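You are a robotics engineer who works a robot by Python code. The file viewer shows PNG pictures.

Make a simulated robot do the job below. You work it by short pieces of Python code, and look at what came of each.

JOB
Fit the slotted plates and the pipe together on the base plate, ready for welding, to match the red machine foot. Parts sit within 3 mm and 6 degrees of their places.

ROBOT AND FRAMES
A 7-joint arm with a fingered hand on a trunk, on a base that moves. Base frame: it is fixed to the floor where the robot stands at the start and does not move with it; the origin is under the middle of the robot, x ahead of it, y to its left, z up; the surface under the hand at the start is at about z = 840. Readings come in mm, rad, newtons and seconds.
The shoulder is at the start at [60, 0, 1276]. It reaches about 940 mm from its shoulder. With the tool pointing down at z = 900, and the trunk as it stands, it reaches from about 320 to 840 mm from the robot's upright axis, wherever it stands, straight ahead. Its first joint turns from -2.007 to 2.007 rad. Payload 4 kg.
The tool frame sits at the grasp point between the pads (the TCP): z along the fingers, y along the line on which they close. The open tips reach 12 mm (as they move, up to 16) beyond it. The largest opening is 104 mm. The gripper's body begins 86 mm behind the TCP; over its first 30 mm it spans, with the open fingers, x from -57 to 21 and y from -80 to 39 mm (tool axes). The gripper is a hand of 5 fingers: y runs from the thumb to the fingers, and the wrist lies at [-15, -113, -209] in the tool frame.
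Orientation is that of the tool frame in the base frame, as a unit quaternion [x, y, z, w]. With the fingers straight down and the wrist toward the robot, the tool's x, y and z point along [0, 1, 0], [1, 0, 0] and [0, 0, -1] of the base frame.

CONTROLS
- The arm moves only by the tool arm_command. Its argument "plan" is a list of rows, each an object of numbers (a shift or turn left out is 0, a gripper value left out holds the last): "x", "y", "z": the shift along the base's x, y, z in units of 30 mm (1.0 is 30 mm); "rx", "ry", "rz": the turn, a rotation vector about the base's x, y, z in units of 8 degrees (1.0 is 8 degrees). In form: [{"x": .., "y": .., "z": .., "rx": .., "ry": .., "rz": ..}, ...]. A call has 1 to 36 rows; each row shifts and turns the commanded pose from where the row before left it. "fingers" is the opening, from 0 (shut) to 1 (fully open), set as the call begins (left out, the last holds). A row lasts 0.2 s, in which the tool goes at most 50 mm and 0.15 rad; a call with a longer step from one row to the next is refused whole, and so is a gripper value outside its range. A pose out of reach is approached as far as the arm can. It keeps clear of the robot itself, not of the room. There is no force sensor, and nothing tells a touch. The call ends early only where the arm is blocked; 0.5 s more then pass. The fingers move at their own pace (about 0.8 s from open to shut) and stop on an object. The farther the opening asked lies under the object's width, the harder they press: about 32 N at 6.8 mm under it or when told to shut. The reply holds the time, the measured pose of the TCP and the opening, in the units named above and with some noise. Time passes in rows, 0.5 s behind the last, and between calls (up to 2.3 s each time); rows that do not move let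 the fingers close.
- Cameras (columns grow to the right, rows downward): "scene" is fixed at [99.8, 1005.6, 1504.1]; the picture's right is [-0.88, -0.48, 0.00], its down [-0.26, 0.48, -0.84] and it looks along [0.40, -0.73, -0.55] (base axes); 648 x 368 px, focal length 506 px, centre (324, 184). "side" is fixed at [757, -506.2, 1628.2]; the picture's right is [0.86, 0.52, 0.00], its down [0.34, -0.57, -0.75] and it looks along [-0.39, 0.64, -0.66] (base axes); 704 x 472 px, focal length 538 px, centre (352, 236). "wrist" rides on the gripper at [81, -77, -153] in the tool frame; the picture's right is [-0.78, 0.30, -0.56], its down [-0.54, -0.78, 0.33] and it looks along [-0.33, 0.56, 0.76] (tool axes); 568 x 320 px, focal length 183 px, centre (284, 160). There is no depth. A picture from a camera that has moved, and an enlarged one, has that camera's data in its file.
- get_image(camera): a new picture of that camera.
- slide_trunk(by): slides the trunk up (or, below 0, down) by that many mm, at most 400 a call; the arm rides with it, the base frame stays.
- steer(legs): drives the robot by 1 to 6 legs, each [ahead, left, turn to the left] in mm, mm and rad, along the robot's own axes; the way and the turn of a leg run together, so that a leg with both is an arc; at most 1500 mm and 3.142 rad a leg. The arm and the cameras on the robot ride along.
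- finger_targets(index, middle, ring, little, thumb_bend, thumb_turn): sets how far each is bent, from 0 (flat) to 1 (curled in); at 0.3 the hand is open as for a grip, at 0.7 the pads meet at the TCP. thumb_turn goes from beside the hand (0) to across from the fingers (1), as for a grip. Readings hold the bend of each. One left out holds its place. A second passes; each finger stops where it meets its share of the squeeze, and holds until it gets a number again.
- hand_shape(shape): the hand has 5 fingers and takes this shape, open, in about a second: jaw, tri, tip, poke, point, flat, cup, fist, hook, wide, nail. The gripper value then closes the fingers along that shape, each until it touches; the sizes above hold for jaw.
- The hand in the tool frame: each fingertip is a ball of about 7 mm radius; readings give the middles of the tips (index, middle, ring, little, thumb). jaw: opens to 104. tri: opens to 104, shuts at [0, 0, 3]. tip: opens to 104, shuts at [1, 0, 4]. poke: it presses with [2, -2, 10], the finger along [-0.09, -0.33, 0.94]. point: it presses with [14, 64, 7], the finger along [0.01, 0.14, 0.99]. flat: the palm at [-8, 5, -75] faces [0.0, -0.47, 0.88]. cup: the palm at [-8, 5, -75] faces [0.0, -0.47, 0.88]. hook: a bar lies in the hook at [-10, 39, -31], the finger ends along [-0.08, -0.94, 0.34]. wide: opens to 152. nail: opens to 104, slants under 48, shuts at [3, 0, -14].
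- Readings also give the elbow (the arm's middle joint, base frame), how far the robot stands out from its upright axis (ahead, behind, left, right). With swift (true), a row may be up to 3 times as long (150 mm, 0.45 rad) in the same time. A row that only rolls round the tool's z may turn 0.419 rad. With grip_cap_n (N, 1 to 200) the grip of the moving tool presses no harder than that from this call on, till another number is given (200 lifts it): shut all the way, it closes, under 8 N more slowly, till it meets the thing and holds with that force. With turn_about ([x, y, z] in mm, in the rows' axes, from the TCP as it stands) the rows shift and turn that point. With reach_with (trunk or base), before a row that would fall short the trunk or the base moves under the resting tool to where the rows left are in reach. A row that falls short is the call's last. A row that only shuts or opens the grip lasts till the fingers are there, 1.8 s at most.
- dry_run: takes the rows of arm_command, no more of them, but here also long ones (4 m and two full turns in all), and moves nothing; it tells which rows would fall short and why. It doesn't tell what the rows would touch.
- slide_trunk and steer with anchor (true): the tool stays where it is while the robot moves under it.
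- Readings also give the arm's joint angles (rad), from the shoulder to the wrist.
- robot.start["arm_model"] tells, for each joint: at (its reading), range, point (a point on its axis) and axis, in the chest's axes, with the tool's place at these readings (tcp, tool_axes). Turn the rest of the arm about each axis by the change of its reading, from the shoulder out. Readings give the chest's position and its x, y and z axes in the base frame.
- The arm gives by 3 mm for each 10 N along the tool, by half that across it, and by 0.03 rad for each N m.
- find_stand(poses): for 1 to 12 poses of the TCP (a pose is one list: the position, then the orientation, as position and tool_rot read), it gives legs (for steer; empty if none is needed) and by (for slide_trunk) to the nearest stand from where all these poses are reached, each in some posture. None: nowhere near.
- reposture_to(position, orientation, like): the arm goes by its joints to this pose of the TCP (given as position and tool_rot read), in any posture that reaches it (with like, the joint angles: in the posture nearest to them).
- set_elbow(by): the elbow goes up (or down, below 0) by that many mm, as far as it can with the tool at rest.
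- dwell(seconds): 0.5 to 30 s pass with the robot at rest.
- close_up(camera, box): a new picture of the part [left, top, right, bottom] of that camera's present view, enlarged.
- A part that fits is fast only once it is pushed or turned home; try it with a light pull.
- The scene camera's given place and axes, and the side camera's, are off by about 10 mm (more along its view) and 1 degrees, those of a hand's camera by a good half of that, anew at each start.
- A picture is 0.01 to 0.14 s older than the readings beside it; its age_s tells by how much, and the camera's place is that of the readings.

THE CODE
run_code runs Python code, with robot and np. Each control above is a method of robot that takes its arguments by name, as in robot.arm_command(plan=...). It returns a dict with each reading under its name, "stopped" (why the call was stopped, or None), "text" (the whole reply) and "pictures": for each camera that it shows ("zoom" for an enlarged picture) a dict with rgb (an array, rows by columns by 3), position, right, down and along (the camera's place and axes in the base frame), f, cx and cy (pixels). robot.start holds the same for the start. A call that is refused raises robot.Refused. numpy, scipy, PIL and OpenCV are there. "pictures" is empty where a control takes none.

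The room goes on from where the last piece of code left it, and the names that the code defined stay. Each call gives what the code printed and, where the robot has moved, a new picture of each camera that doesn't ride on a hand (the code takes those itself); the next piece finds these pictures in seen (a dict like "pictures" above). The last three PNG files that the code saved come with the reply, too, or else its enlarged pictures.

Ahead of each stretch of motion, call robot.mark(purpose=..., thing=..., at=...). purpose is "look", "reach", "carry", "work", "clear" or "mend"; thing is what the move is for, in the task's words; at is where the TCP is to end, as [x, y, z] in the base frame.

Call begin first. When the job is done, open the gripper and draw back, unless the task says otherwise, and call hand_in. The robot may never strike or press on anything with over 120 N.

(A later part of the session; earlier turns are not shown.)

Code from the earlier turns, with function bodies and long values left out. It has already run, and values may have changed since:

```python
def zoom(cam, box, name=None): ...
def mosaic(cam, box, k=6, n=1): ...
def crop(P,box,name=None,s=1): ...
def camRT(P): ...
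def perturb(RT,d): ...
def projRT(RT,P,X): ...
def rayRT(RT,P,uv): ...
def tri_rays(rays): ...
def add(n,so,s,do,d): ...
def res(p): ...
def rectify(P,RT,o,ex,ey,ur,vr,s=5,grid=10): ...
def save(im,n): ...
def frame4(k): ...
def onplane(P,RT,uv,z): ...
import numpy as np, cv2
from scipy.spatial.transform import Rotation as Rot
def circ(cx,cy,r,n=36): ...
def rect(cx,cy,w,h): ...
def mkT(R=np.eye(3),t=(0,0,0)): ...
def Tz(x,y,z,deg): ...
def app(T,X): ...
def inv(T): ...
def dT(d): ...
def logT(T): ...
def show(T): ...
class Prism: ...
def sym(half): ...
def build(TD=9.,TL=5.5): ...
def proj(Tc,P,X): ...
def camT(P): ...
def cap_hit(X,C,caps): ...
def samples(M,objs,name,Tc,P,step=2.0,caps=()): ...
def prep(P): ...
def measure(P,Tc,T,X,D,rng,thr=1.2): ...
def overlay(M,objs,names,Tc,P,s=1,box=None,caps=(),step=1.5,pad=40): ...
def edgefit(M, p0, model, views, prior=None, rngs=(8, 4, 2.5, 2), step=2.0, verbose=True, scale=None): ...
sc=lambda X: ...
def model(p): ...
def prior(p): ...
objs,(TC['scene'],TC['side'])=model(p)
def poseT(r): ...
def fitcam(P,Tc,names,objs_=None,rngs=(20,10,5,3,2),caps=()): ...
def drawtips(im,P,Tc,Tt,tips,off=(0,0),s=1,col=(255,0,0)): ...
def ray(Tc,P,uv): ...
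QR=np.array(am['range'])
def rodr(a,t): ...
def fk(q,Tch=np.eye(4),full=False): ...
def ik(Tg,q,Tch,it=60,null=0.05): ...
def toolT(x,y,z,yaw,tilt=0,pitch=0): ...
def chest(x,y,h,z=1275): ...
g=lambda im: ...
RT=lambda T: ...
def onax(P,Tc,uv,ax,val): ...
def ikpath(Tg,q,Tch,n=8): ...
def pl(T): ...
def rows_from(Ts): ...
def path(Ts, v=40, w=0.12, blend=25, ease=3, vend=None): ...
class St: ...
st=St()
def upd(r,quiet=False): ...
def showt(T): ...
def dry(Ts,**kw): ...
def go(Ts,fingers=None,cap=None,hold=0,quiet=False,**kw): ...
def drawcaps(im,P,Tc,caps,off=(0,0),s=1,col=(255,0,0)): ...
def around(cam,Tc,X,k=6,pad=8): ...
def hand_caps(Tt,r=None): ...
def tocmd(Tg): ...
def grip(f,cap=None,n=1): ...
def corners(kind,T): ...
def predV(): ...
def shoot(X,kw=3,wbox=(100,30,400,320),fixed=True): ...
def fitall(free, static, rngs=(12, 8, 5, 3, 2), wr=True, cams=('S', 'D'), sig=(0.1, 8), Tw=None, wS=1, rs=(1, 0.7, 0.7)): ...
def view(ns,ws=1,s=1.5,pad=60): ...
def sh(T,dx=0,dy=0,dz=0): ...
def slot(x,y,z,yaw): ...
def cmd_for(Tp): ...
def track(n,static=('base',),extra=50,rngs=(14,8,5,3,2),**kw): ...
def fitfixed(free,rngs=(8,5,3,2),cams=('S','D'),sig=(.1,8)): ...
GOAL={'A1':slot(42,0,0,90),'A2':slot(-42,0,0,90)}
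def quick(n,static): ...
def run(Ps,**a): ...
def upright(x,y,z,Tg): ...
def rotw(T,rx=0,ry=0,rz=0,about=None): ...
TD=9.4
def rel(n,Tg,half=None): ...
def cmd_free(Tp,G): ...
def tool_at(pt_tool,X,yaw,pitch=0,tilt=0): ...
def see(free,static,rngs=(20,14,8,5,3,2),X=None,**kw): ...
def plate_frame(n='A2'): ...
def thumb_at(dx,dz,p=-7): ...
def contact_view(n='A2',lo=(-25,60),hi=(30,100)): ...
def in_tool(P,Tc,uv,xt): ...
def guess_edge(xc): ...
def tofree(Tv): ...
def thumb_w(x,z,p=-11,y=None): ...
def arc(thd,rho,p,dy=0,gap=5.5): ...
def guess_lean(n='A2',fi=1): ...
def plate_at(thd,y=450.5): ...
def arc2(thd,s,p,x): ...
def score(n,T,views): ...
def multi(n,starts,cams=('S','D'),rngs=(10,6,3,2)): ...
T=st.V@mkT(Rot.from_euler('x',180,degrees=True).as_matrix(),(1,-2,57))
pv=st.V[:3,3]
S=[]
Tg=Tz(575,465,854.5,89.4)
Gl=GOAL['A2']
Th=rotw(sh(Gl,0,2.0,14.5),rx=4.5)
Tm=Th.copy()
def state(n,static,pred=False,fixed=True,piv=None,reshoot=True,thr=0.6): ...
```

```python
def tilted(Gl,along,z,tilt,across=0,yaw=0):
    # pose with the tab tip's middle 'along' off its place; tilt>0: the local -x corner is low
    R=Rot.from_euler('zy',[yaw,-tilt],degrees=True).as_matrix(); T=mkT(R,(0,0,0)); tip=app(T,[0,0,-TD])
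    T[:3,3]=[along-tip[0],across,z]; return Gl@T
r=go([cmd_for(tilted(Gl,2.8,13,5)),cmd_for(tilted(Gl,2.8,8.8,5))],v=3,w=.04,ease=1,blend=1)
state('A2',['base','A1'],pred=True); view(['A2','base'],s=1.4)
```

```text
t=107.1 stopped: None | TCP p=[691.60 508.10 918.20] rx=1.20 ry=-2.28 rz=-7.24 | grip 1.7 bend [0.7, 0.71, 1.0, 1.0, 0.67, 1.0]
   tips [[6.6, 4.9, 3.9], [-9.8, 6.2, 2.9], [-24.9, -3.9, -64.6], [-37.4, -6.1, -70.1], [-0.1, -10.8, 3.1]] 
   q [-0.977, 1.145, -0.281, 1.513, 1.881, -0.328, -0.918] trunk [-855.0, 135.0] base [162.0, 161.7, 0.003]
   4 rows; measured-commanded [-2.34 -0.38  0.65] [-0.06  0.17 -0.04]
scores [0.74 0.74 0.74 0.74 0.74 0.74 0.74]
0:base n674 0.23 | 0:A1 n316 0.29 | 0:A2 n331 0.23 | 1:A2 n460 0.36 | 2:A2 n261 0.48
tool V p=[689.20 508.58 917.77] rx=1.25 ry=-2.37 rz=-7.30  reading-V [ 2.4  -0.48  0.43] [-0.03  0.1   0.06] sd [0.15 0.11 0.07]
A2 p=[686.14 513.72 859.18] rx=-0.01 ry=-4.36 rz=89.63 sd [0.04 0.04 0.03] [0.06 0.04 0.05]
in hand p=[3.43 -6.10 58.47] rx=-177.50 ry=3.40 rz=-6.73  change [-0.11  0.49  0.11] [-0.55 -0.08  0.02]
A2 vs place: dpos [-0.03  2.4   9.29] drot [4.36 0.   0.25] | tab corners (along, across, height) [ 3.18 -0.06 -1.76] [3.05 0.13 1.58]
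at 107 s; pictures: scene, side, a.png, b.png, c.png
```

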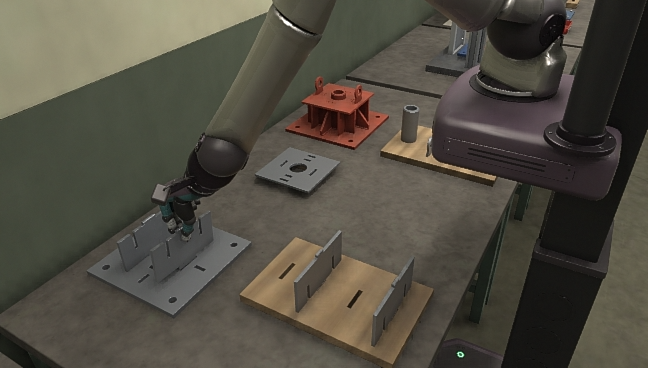

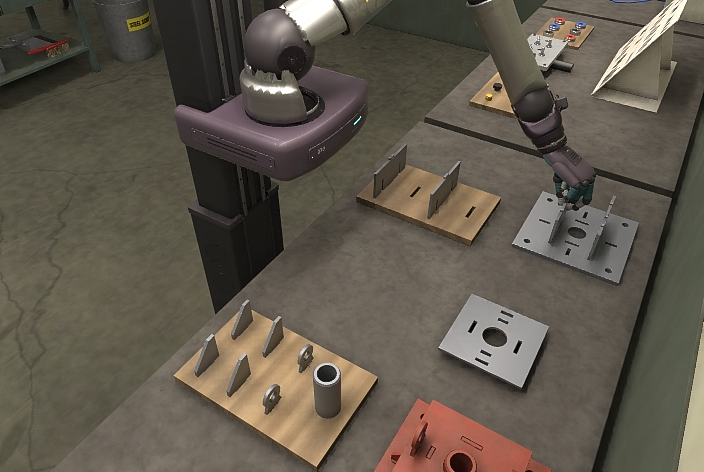

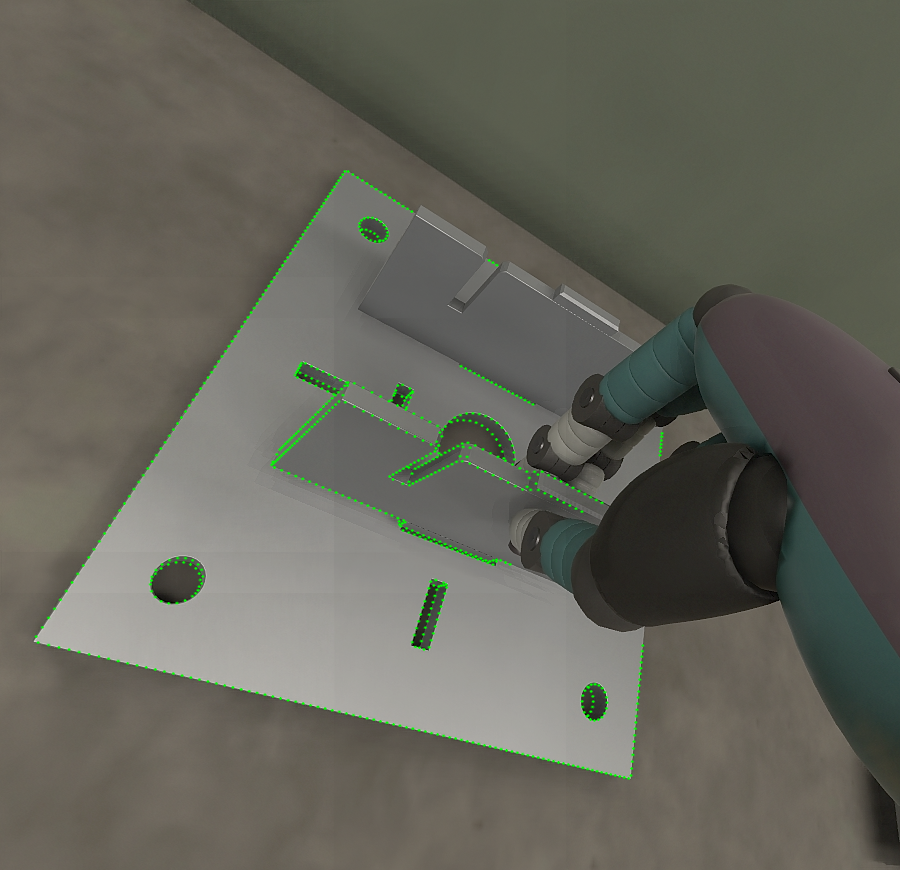

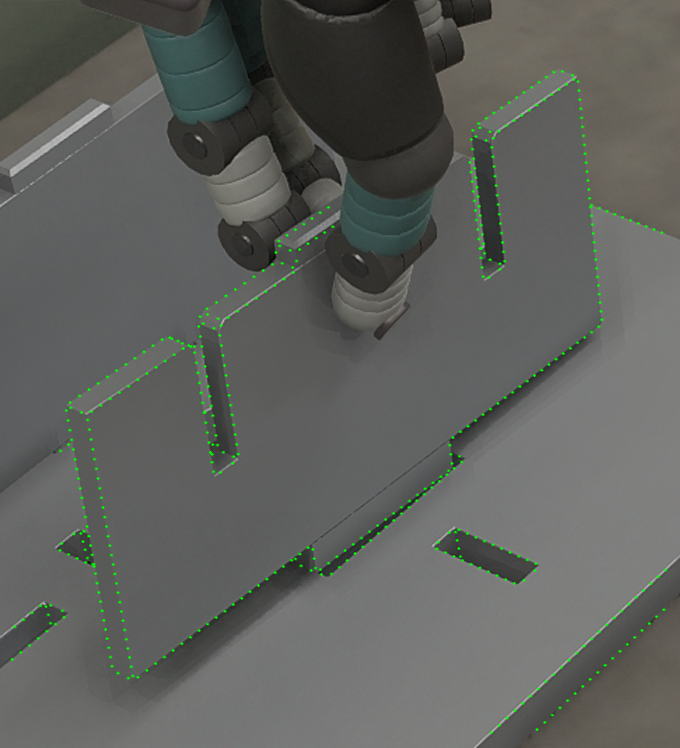

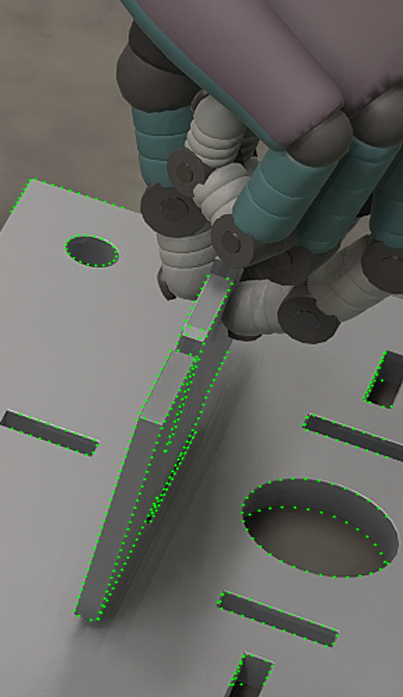

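```python
Ts=[cmd_for(tilted(Gl,-1.4,8.8,4.5)),cmd_for(tilted(Gl,-1.2,6.0,4.0)),cmd_for(tilted(Gl,-.3,3,1.2)),cmd_for(tilted(Gl,0,-1.2,0))]
r=go(Ts,v=2.8,w=.03,ease=1,blend=1)
state('A2',['base','A1'],pred=True); view(['A2','base'],s=1.4)
```

```text
t=108.8 stopped: None | TCP p=[692.80 509.30 910.30] rx=-2.98 ry=-2.87 rz=-7.47 | grip 2.0 bend [0.7, 0.71, 1.0, 1.0, 0.67, 1.0]
   tips [[6.6, 4.9, 3.9], [-9.8, 6.2, 2.9], [-24.9, -3.9, -64.6], [-37.4, -6.1, -70.1], [-0.1, -10.8, 3.1]] 
   q [-0.944, 1.175, -0.204, 1.447, 1.943, -0.452, -1.042] trunk [-855.0, 135.0] base [162.0, 161.8, 0.003]
   7 rows; measured-commanded [-1.18 -1.23  3.01] [ 0.08  0.07 -0.21]
scores [0.71 0.71 0.71 0.71 0.71 0.71 0.71]
0:base n699 0.21 | 0:A1 n313 0.29 | 0:A2 n272 0.29 | 1:A2 n426 0.24 | 2:A2 n214 0.41
tool V p=[689.41 510.12 908.55] rx=-2.91 ry=-2.94 rz=-7.64  reading-V [ 3.39 -0.82  1.75] [-0.06  0.07  0.16] sd [0.15 0.11 0.07]
A2 p=[686.28 510.98 850.07] rx=-0.00 ry=0.02 rz=89.22 sd [0.05 0.05 0.03] [0.07 0.06 0.05]
in hand p=[3.39 -6.20 58.14] rx=-177.43 ry=3.23 rz=-6.86  change [0.07 0.18 0.12] [-0.02  0.12  0.33]
A2 vs place: dpos [ 0.14 -0.34  0.18] drot [-0.02 -0.   -0.16] | tab corners (along, across, height) [-0.34 -0.07 -9.22] [-0.34 -0.2  -9.23]
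at 109 s; pictures: scene, side, a.png, b.png, c.png
```

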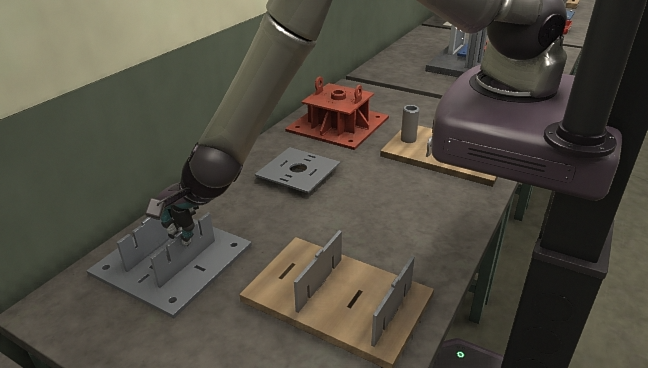

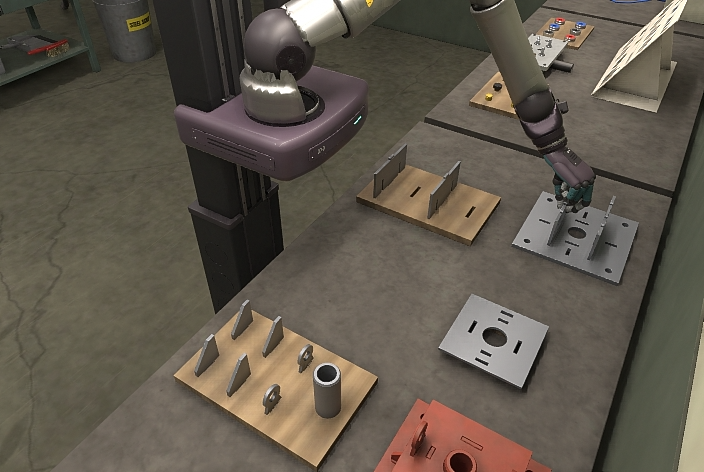

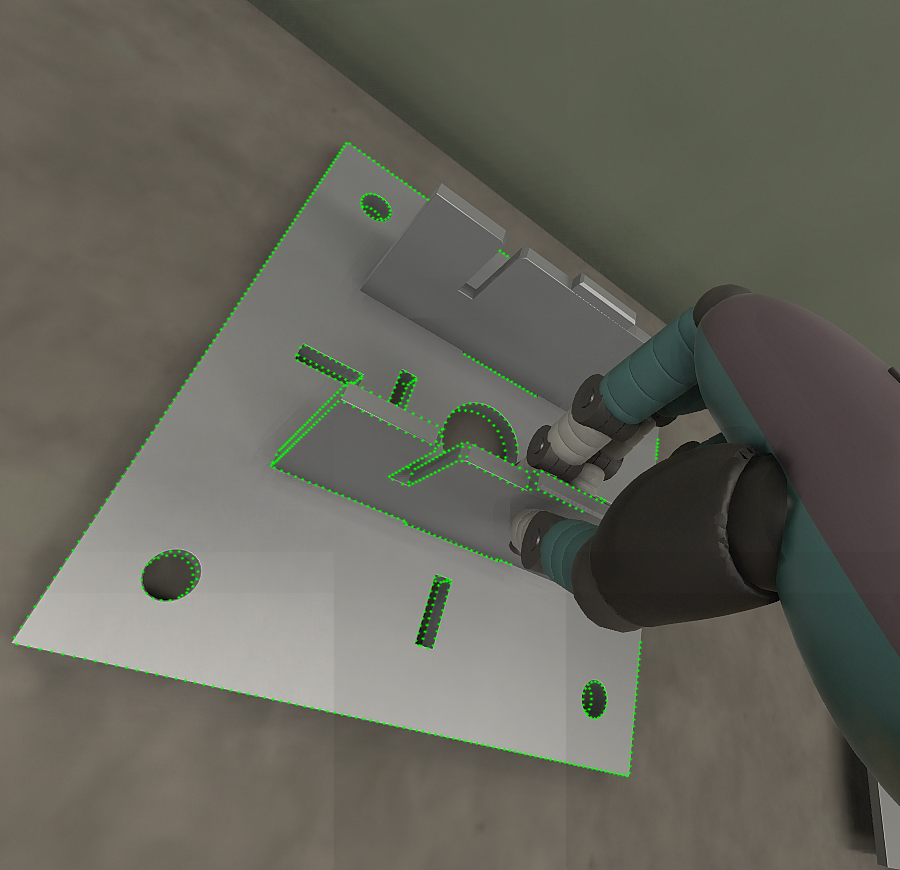

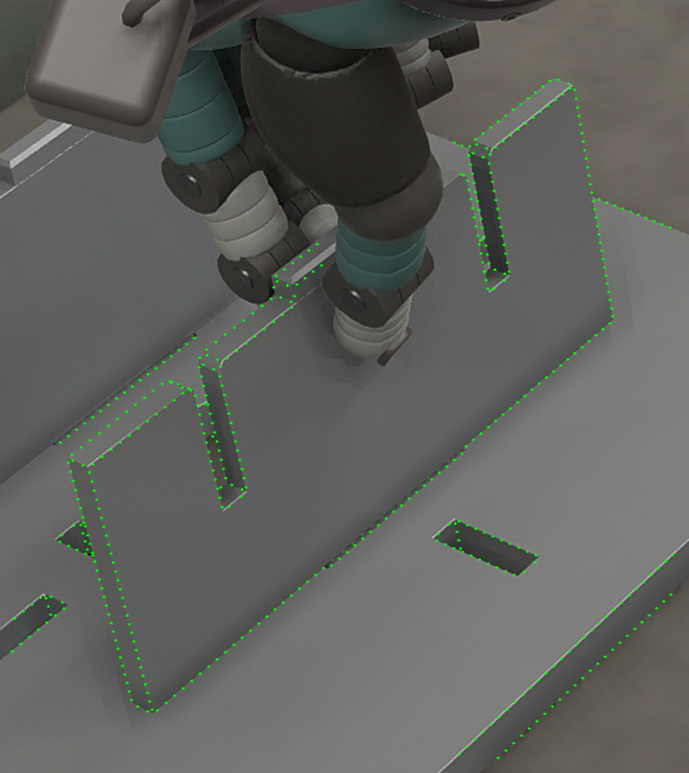

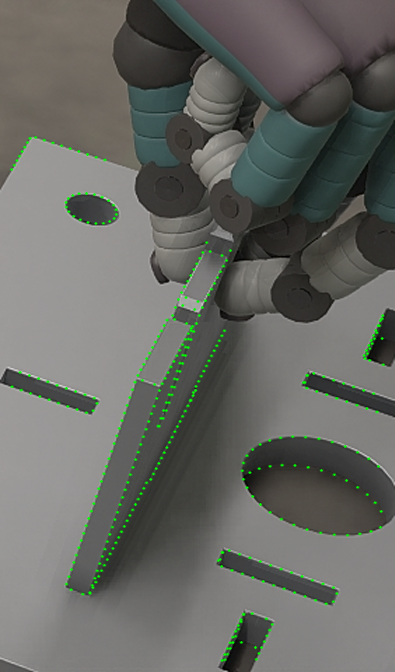

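```python
import inspect
s=mosaic('scene',[0,0,648,368],2); d=mosaic('side',[0,0,704,472],2)
save(s['rgb'],'a.png'); save(d['rgb'],'b.png')
w=robot.get_image(camera='wrist')['pictures']['wrist']; save(cv2.resize(w['rgb'],None,fx=2,fy=2,interpolation=cv2.INTER_CUBIC),'c.png')
print(showt(st.cmd)); print(show(st.G))
print({k:show(v[1]) for k,v in objs.items()})
```

```text
p=[693.98 510.53 907.29] rx=-3.05 ry=-2.95 rz=-7.25
p=[3.39 -6.20 58.14] rx=-177.43 ry=3.23 rz=-6.86
{'base': 'p=[728.14 510.86 849.90] rx=0.00 ry=0.00 rz=-0.62', 'top': 'p=[672.90 132.83 862.01] rx=0.00 ry=0.00 rz=-0.91', 'R': 'p=[397.57 447.83 857.90] rx=0.00 ry=0.00 rz=-0.89', 'r': 'p=[388.07 -133.21 857.90] rx=0.00 ry=0.00 rz=-0.92', 'rbase': 'p=[715.68 -154.53 849.90] rx=0.00 ry=0.00 rz=-0.93', 'B1': 'p=[292.42 449.38 857.90] rx=0.00 ry=0.00 rz=89.07', 'A1': 'p=[770.44 510.50 850.13] rx=-0.20 ry=0.02 rz=89.53', 'B2': 'p=[432.69 447.16 857.90] rx=0.00 ry=0.00 rz=89.06', 'A2': 'p=[686.28 510.98 850.07] rx=-0.00 ry=0.02 rz=89.22', 'g1': 'p=[278.62 -86.37 857.90] rx=0.00 ry=0.00 rz=89.26', 'g2': 'p=[348.71 -87.47 857.90] rx=0.00 ry=0.00 rz=89.31', 'g3': 'p=[277.11 -176.53 857.90] rx=0.00 ry=0.00 rz=89.28', 'g4': 'p=[347.19 -177.61 857.90] rx=0.00 ry=0.00 rz=89.25', 'l1': 'p=[418.83 -88.61 857.90] rx=0.00 ry=0.00 rz=89.26', 'l2': 'p=[417.36 -178.82 857.90] rx=0.00 ry=0.00 rz=89.16', 'P': 'p=[493.34 -135.16 857.90] rx=0.00 ry=0.00 rz=1.00'}
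at 109 s; pictures: a.png, b.png, c.png
```

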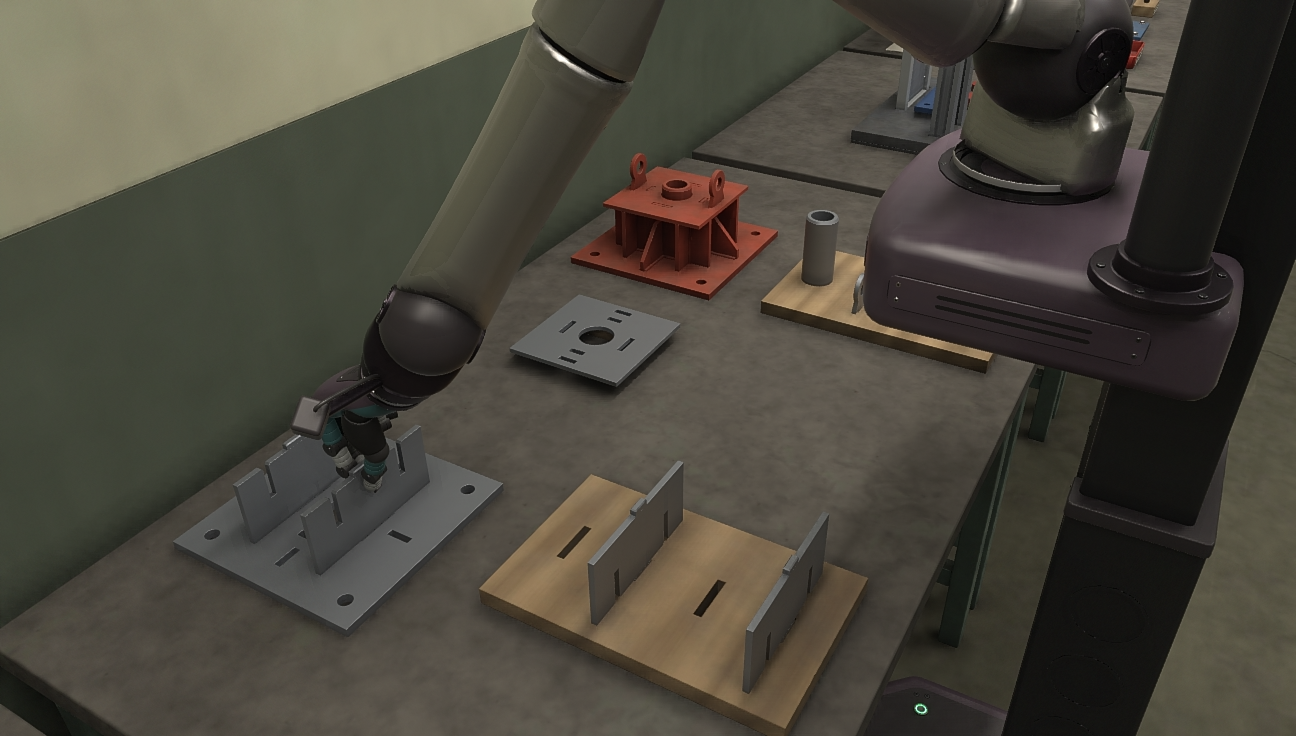

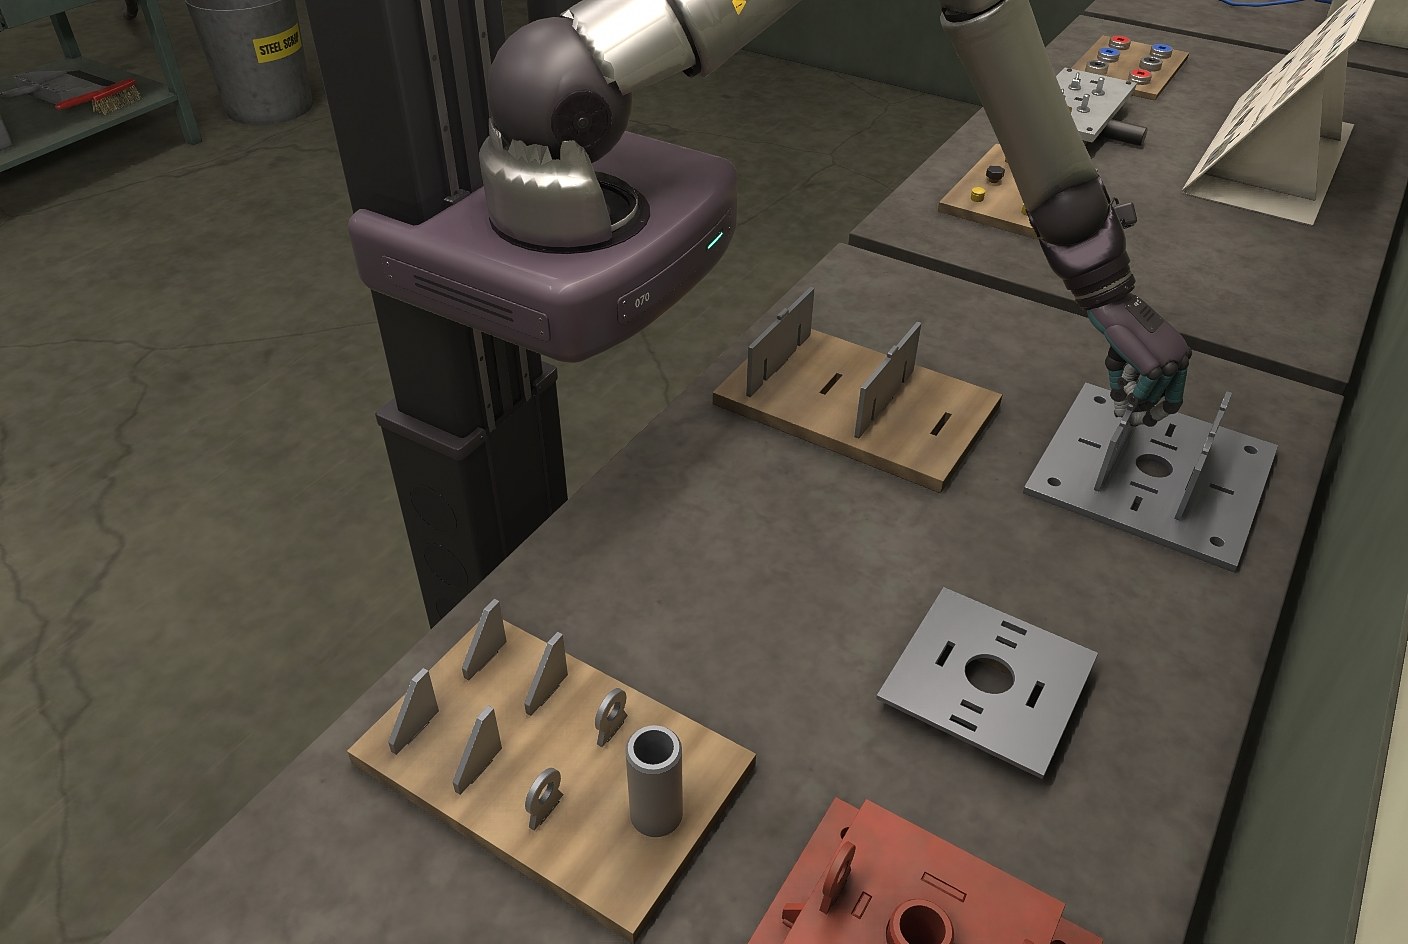

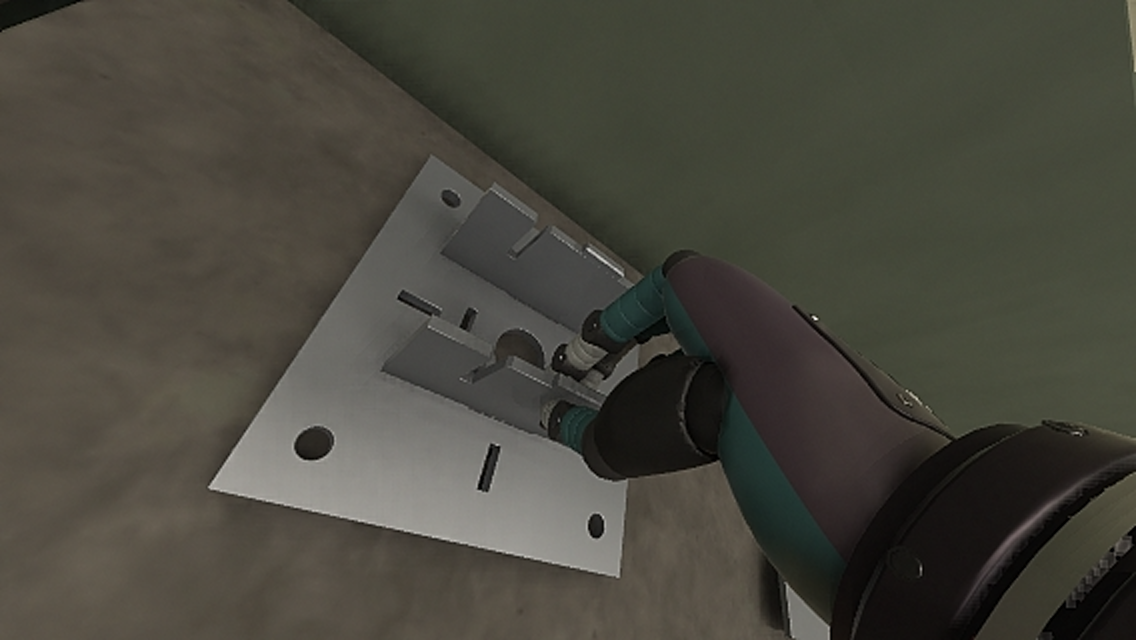

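```python
GOAL['B2']=slot(0,42,0,180); GOAL['B1']=slot(0,-42,0,180)
q=np.array(st.r['joint angles']); Tch=chest(161.5,165,0,1276.2)
print(np.round(QR,2).T)
for name,P in [('B2',(437,447,913,-4)),('up',(437,447,990,-4)),('over',(733,553,1000,86)),('down',(733,553,905,86)),('up',(733,553,960,86)),('B1',(297,449,960,-4)),('B1',(297,449,913,-4)),('over',(733,469,1000,86)),('down',(733,469,905,86))]:
    q,e=ikpath(P,q,Tch); print(name,np.round(q,2),round(e,2))
hv=tofree(toolT(432.69+1.5,447.16,932,-4))
out=dry([sh(st.cmd,dz=58),sh(hv,dz=36),hv],v=40)
```

```text
[[-1.95 -0.31 -2.57  0.03 -2.86 -2.01 -3.  ]
 [ 1.95  2.71  2.57  2.65  2.86  2.01  3.  ]]
B2 [-1.01  1.    0.21  2.15  1.26 -0.81 -0.09] 0.0
up [-0.81  0.77  0.44  2.24  1.44 -0.89 -0.36] 0.0
over [-0.15  1.23  0.65  1.13 -0.03  0.59 -1.16] 0.0
down [-0.15  1.45  0.7   1.03 -0.15  0.52 -1.19] 0.0
up [-0.12  1.34  0.74  1.1  -0.2   0.56 -1.1 ] 0.0
B1 [-1.11  0.96  0.61  2.26  1.58 -1.14 -0.03] 0.0
B1 [-1.1   1.14  0.59  2.19  1.44 -1.19  0.06] 0.0
over [ 0.19  1.32  1.    1.3  -0.55  0.63 -0.96] 0.0
down [ 0.14  1.49  0.91  1.2  -0.54  0.54 -1.07] 0.0
12 rows: every row is in reach
fingertips at the last pose, as now bent (base frame): [[441.0, 455.0, 928.0], [442.0, 439.0, 930.0], [431.0, 424.0, 997.0], [428.0, 412.0, 1002.0], [426.0, 449.0, 929.0]]
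at 109 s; pictures: scene, side
```

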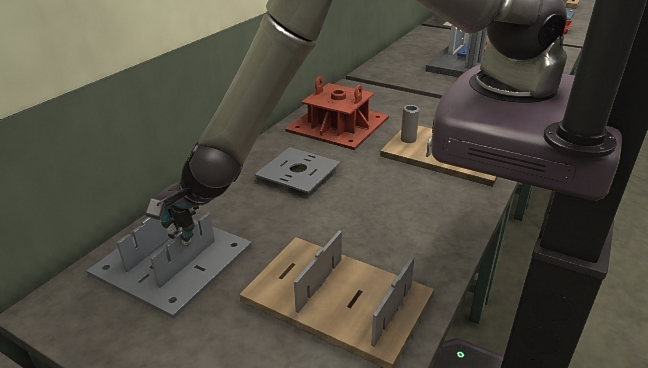

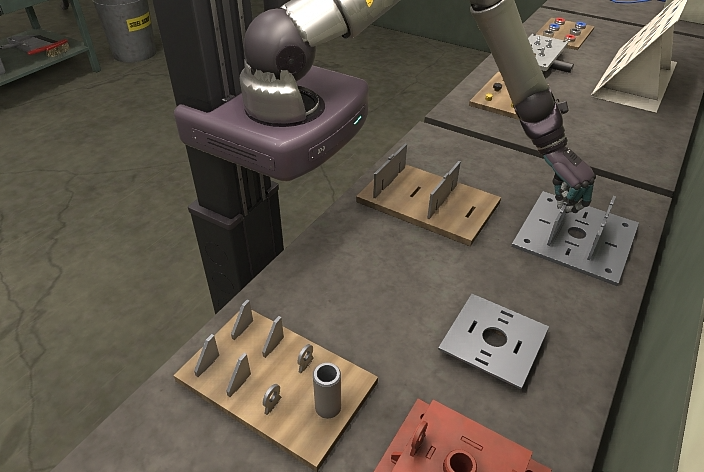

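```python
robot.mark(purpose='clear',thing='slotted plate (slots up)',at=[694,510,962])
grip(0.36)
up=sh(st.cmd,dz=58)
robot.mark(purpose='reach',thing='slotted plate (slots down)',at=[438,447,913])
go([up,sh(hv,dz=36),hv],v=40,blend=20)
see([],['R','B2'],X=corners(*objs['B2']))
view(['R','B2'])
```

```text
t=110.4 stopped: None | TCP p=[691.30 510.70 907.70] rx=-3.07 ry=-2.80 rz=-7.39 | grip 36.8 bend [0.55, 0.56, 0.96, 0.97, 0.55, 1.0]
   tips [[7.4, 25.8, 4.2], [-9.8, 25.3, 3.7], [-24.4, -5.9, -56.3], [-37.4, -7.7, -63.4], [-0.2, -26.4, 2.6]] 
   q [-0.942, 1.18, -0.206, 1.443, 1.939, -0.45, -1.038] trunk [-855.0, 135.0] base [162.0, 161.7, 0.003]
t=114.2 stopped: None | TCP p=[436.70 449.40 932.80] rx=0.17 ry=-0.32 rz=-4.46 | grip 36.8 bend [0.55, 0.56, 0.95, 0.96, 0.55, 1.0]
   tips [[7.4, 25.8, 4.2], [-9.8, 25.3, 3.7], [-25.1, -7.2, -54.9], [-36.7, -8.0, -62.0], [-0.2, -26.4, 2.6]] 
   q [-1.538, 0.942, -0.325, 2.176, 1.435, -0.384, -0.01] trunk [-855.0, 135.0] base [162.0, 161.7, 0.003]
   12 rows; measured-commanded [-1.99  1.94  1.  ] [ 0.15 -0.33 -0.46]
0:R n303 0.12 | 0:B2 n316 0.41
tool V p=[433.47 447.17 932.17] rx=0.09 ry=-0.26 rz=-4.47  reading-V [3.23 2.23 0.63] [ 0.08 -0.07  0.02] sd [0.25 0.18 0.15]
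at 114 s; pictures: scene, side, a.png, b.png, c.png
```

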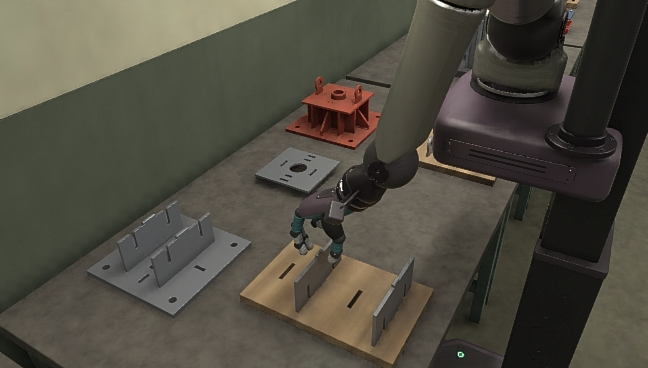

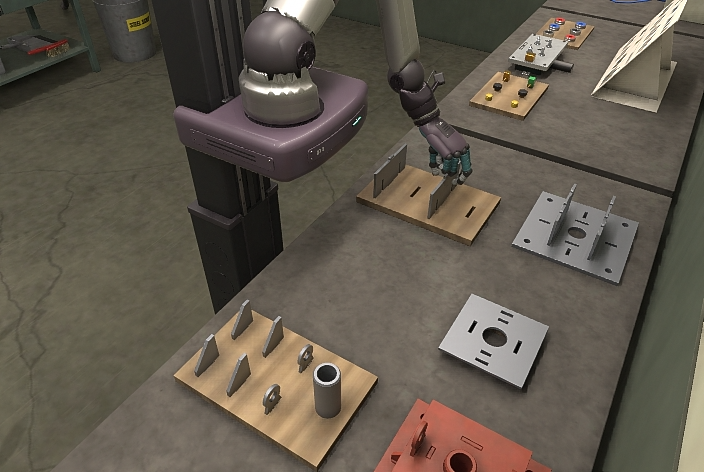

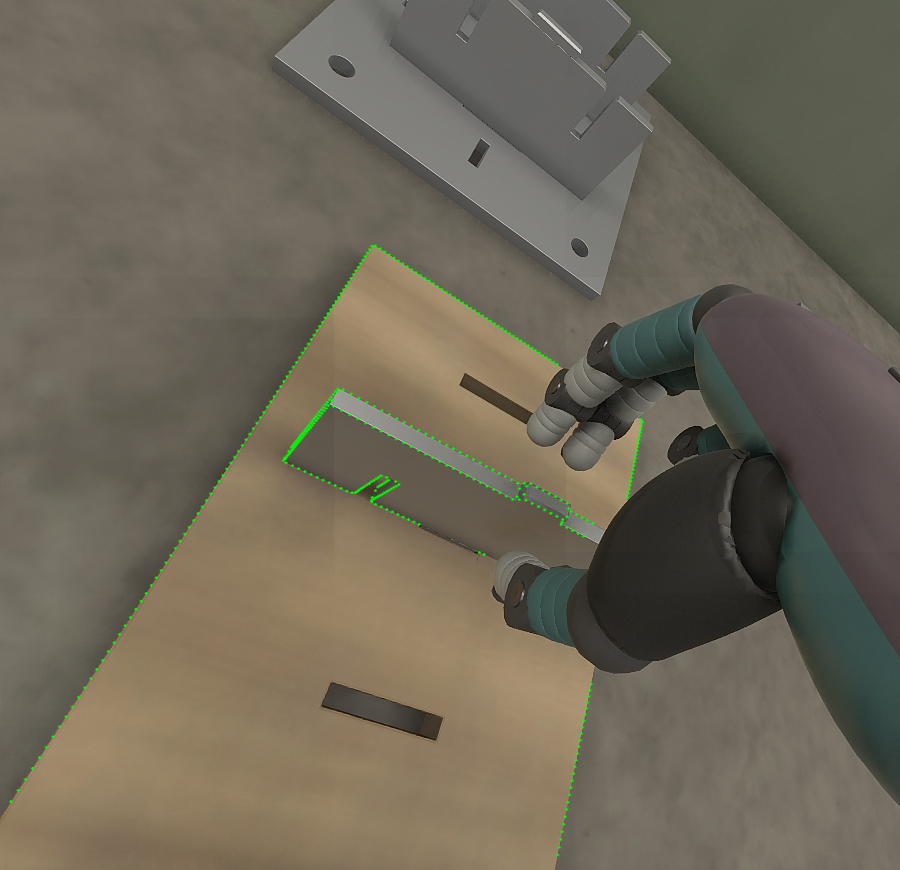

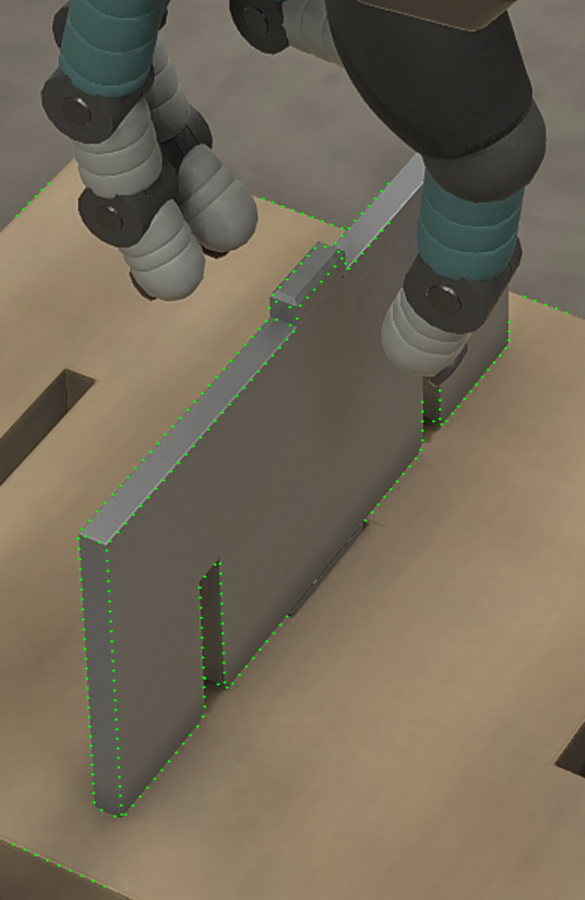

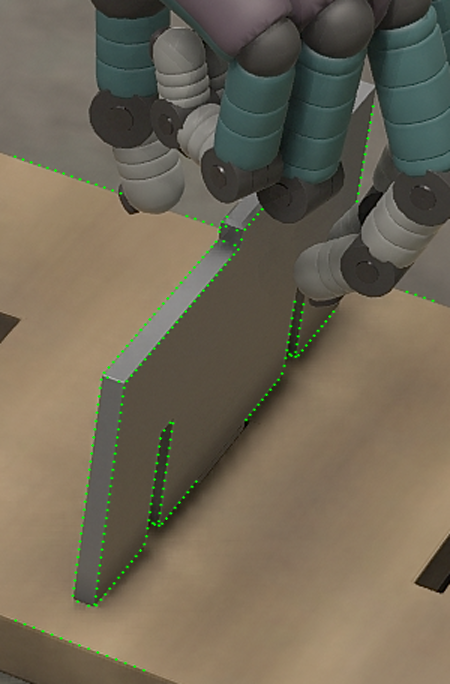

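```python
Tg=tocmd(toolT(432.69+1.6,447.16-0.5,912.8,-4))
go([Tg],v=15,ease=2)
grip(0.01,cap=16)
st.G=inv(predV())@objs['B2'][1]
state('B2',['R'],pred=False)
view(['B2'])
```

```text
t=115.3 stopped: None | TCP p=[438.60 448.60 913.30] rx=-0.25 ry=0.23 rz=-3.81 | grip 36.8 bend [0.55, 0.56, 0.95, 0.96, 0.55, 1.0]
   tips [[7.4, 25.8, 4.2], [-9.8, 25.3, 3.7], [-25.1, -7.2, -54.9], [-36.7, -8.0, -62.0], [-0.2, -26.4, 2.6]] 
   q [-1.52, 1.011, -0.312, 2.149, 1.342, -0.382, 0.087] trunk [-855.0, 135.0] base [162.0, 161.7, 0.003]
   3 rows; measured-commanded [-0.91  1.65  0.87] [-0.17 -0.01 -0.28]
t=117.6 stopped: None | TCP p=[439.20 447.40 914.00] rx=-0.25 ry=0.23 rz=-3.81 | grip 0.1 bend [0.7, 0.7, 0.99, 1.0, 0.68, 1.0]
   tips [[10.3, 3.9, 4.2], [-7.4, 4.4, 4.1], [-24.4, -7.1, -61.5], [-35.3, -8.8, -67.2], [0.8, -11.7, 2.7]] 
   q [-1.52, 1.012, -0.311, 2.149, 1.34, -0.384, 0.091] trunk [-855.0, 135.0] base [162.0, 161.7, 0.003]
scores [0.78 0.78 0.78 0.78 0.78 0.78 0.78]
0:R n280 0.09 | 0:B2 n292 0.23 | 1:B2 n316 0.19 | 2:B2 n256 0.35
tool V p=[435.23 446.48 912.39] rx=-0.21 ry=0.16 rz=-4.01  reading-V [3.97 0.92 1.61] [-0.03  0.08  0.2 ] sd [0.27 0.17 0.14]
B2 p=[432.56 447.34 858.20] rx=-0.24 ry=-0.01 rz=89.35 sd [0.04 0.05 0.02] [0.07 0.04 0.06]
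in hand p=[0.86 -2.57 54.20] rx=179.59 ry=0.21 rz=-3.36  change [-0.16  0.02  0.49] [ 0.57 -1.15  1.51]
at 118 s; pictures: scene, side, a.png, b.png, c.png
```

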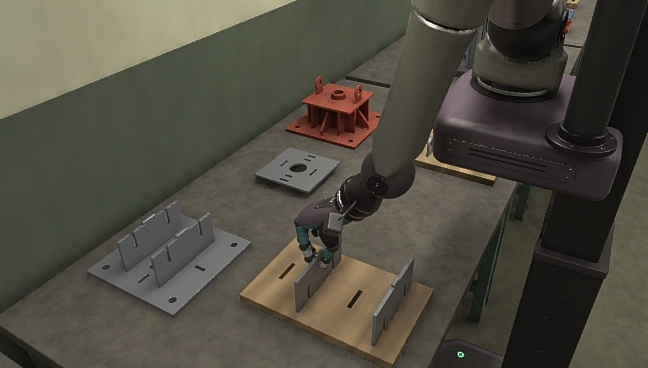

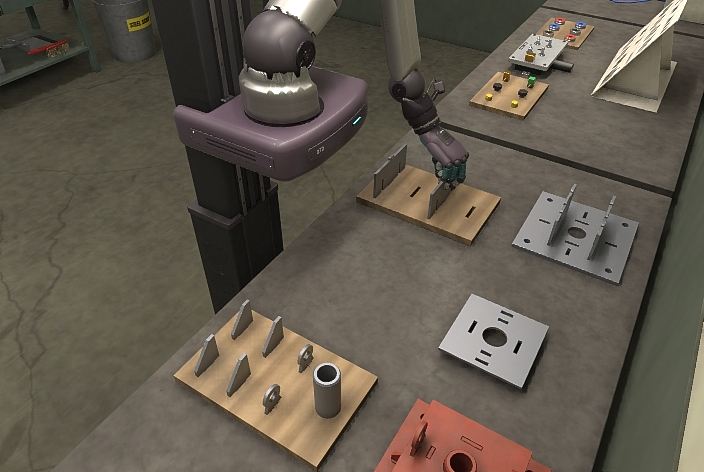

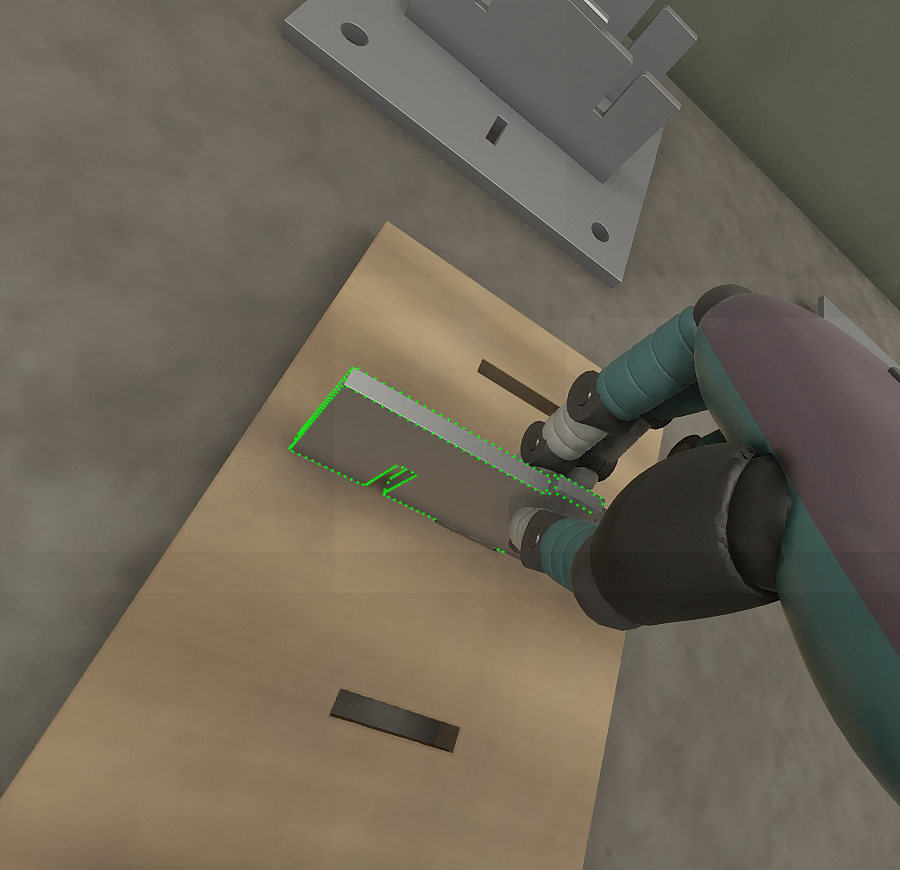

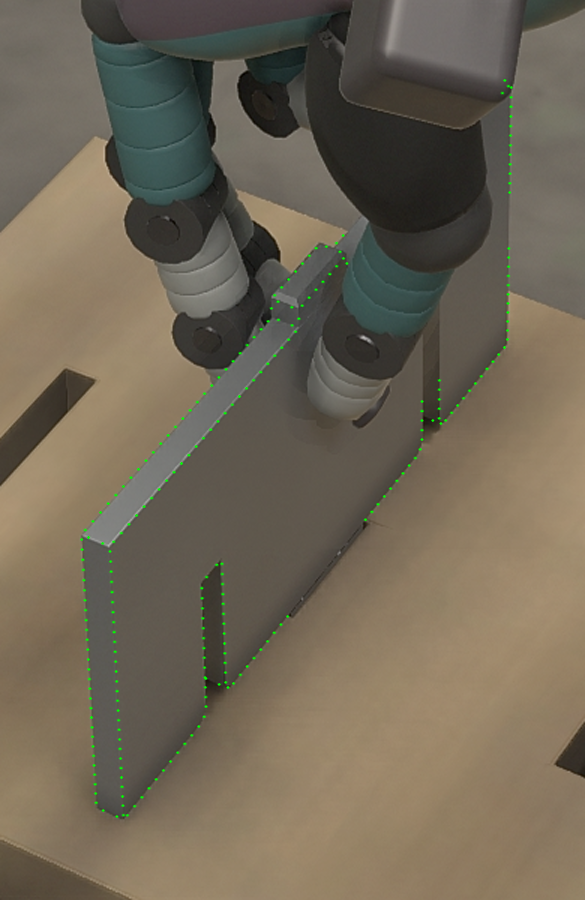

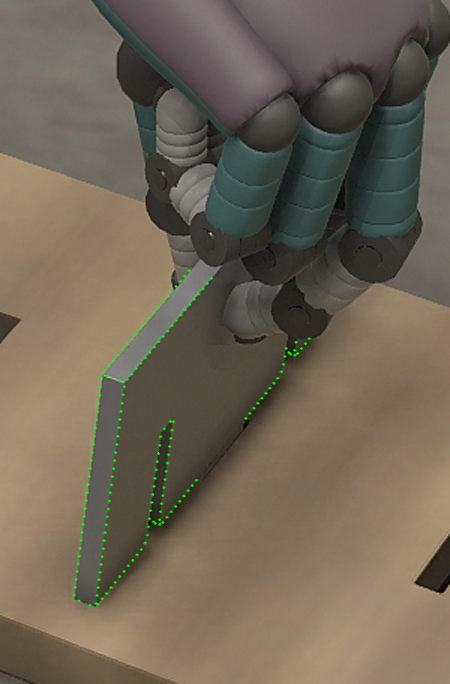

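```python
robot.mark(purpose='carry',thing='slotted plate (slots down)',at=[733,553,905])
go([sh(st.cmd,dz=22)],v=6,ease=2)
state('B2',['R'],pred=True)
view(['B2'])
```

```text
t=119.2 stopped: None | TCP p=[438.40 447.50 934.40] rx=-0.33 ry=0.15 rz=-3.81 | grip 0.1 bend [0.7, 0.7, 1.0, 1.0, 0.68, 1.0]
   tips [[10.3, 3.9, 4.2], [-6.0, 5.7, 4.0], [-25.1, -4.9, -64.6], [-37.3, -6.2, -70.1], [0.8, -11.7, 2.7]] 
   q [-1.538, 0.939, -0.335, 2.18, 1.426, -0.368, -0.019] trunk [-855.0, 135.0] base [162.0, 161.7, 0.003]
   6 rows; measured-commanded [-1.11  0.55 -0.03] [-0.25 -0.09 -0.28]
scores [0.8  0.8  0.8  0.8  0.8  0.8  0.25]
0:R n299 0.07 | 0:B2 n317 0.23 | 1:B2 n350 0.28 | 2:B2 n283 0.30
tool V p=[434.82 446.62 933.60] rx=-0.25 ry=0.19 rz=-3.98  reading-V [3.58 0.88 0.8 ] [-0.08 -0.03  0.17] sd [0.24 0.16 0.15]
B2 p=[431.10 447.51 879.27] rx=0.60 ry=0.27 rz=91.42 sd [0.03 0.05 0.02] [0.06 0.03 0.05]
in hand p=[0.87 -3.59 54.33] rx=-179.61 ry=-0.04 rz=-5.40  change [0.8  0.25 2.04] [ 0.07  1.02 -0.12]
at 119 s; pictures: scene, side, a.png, b.png, c.png
```

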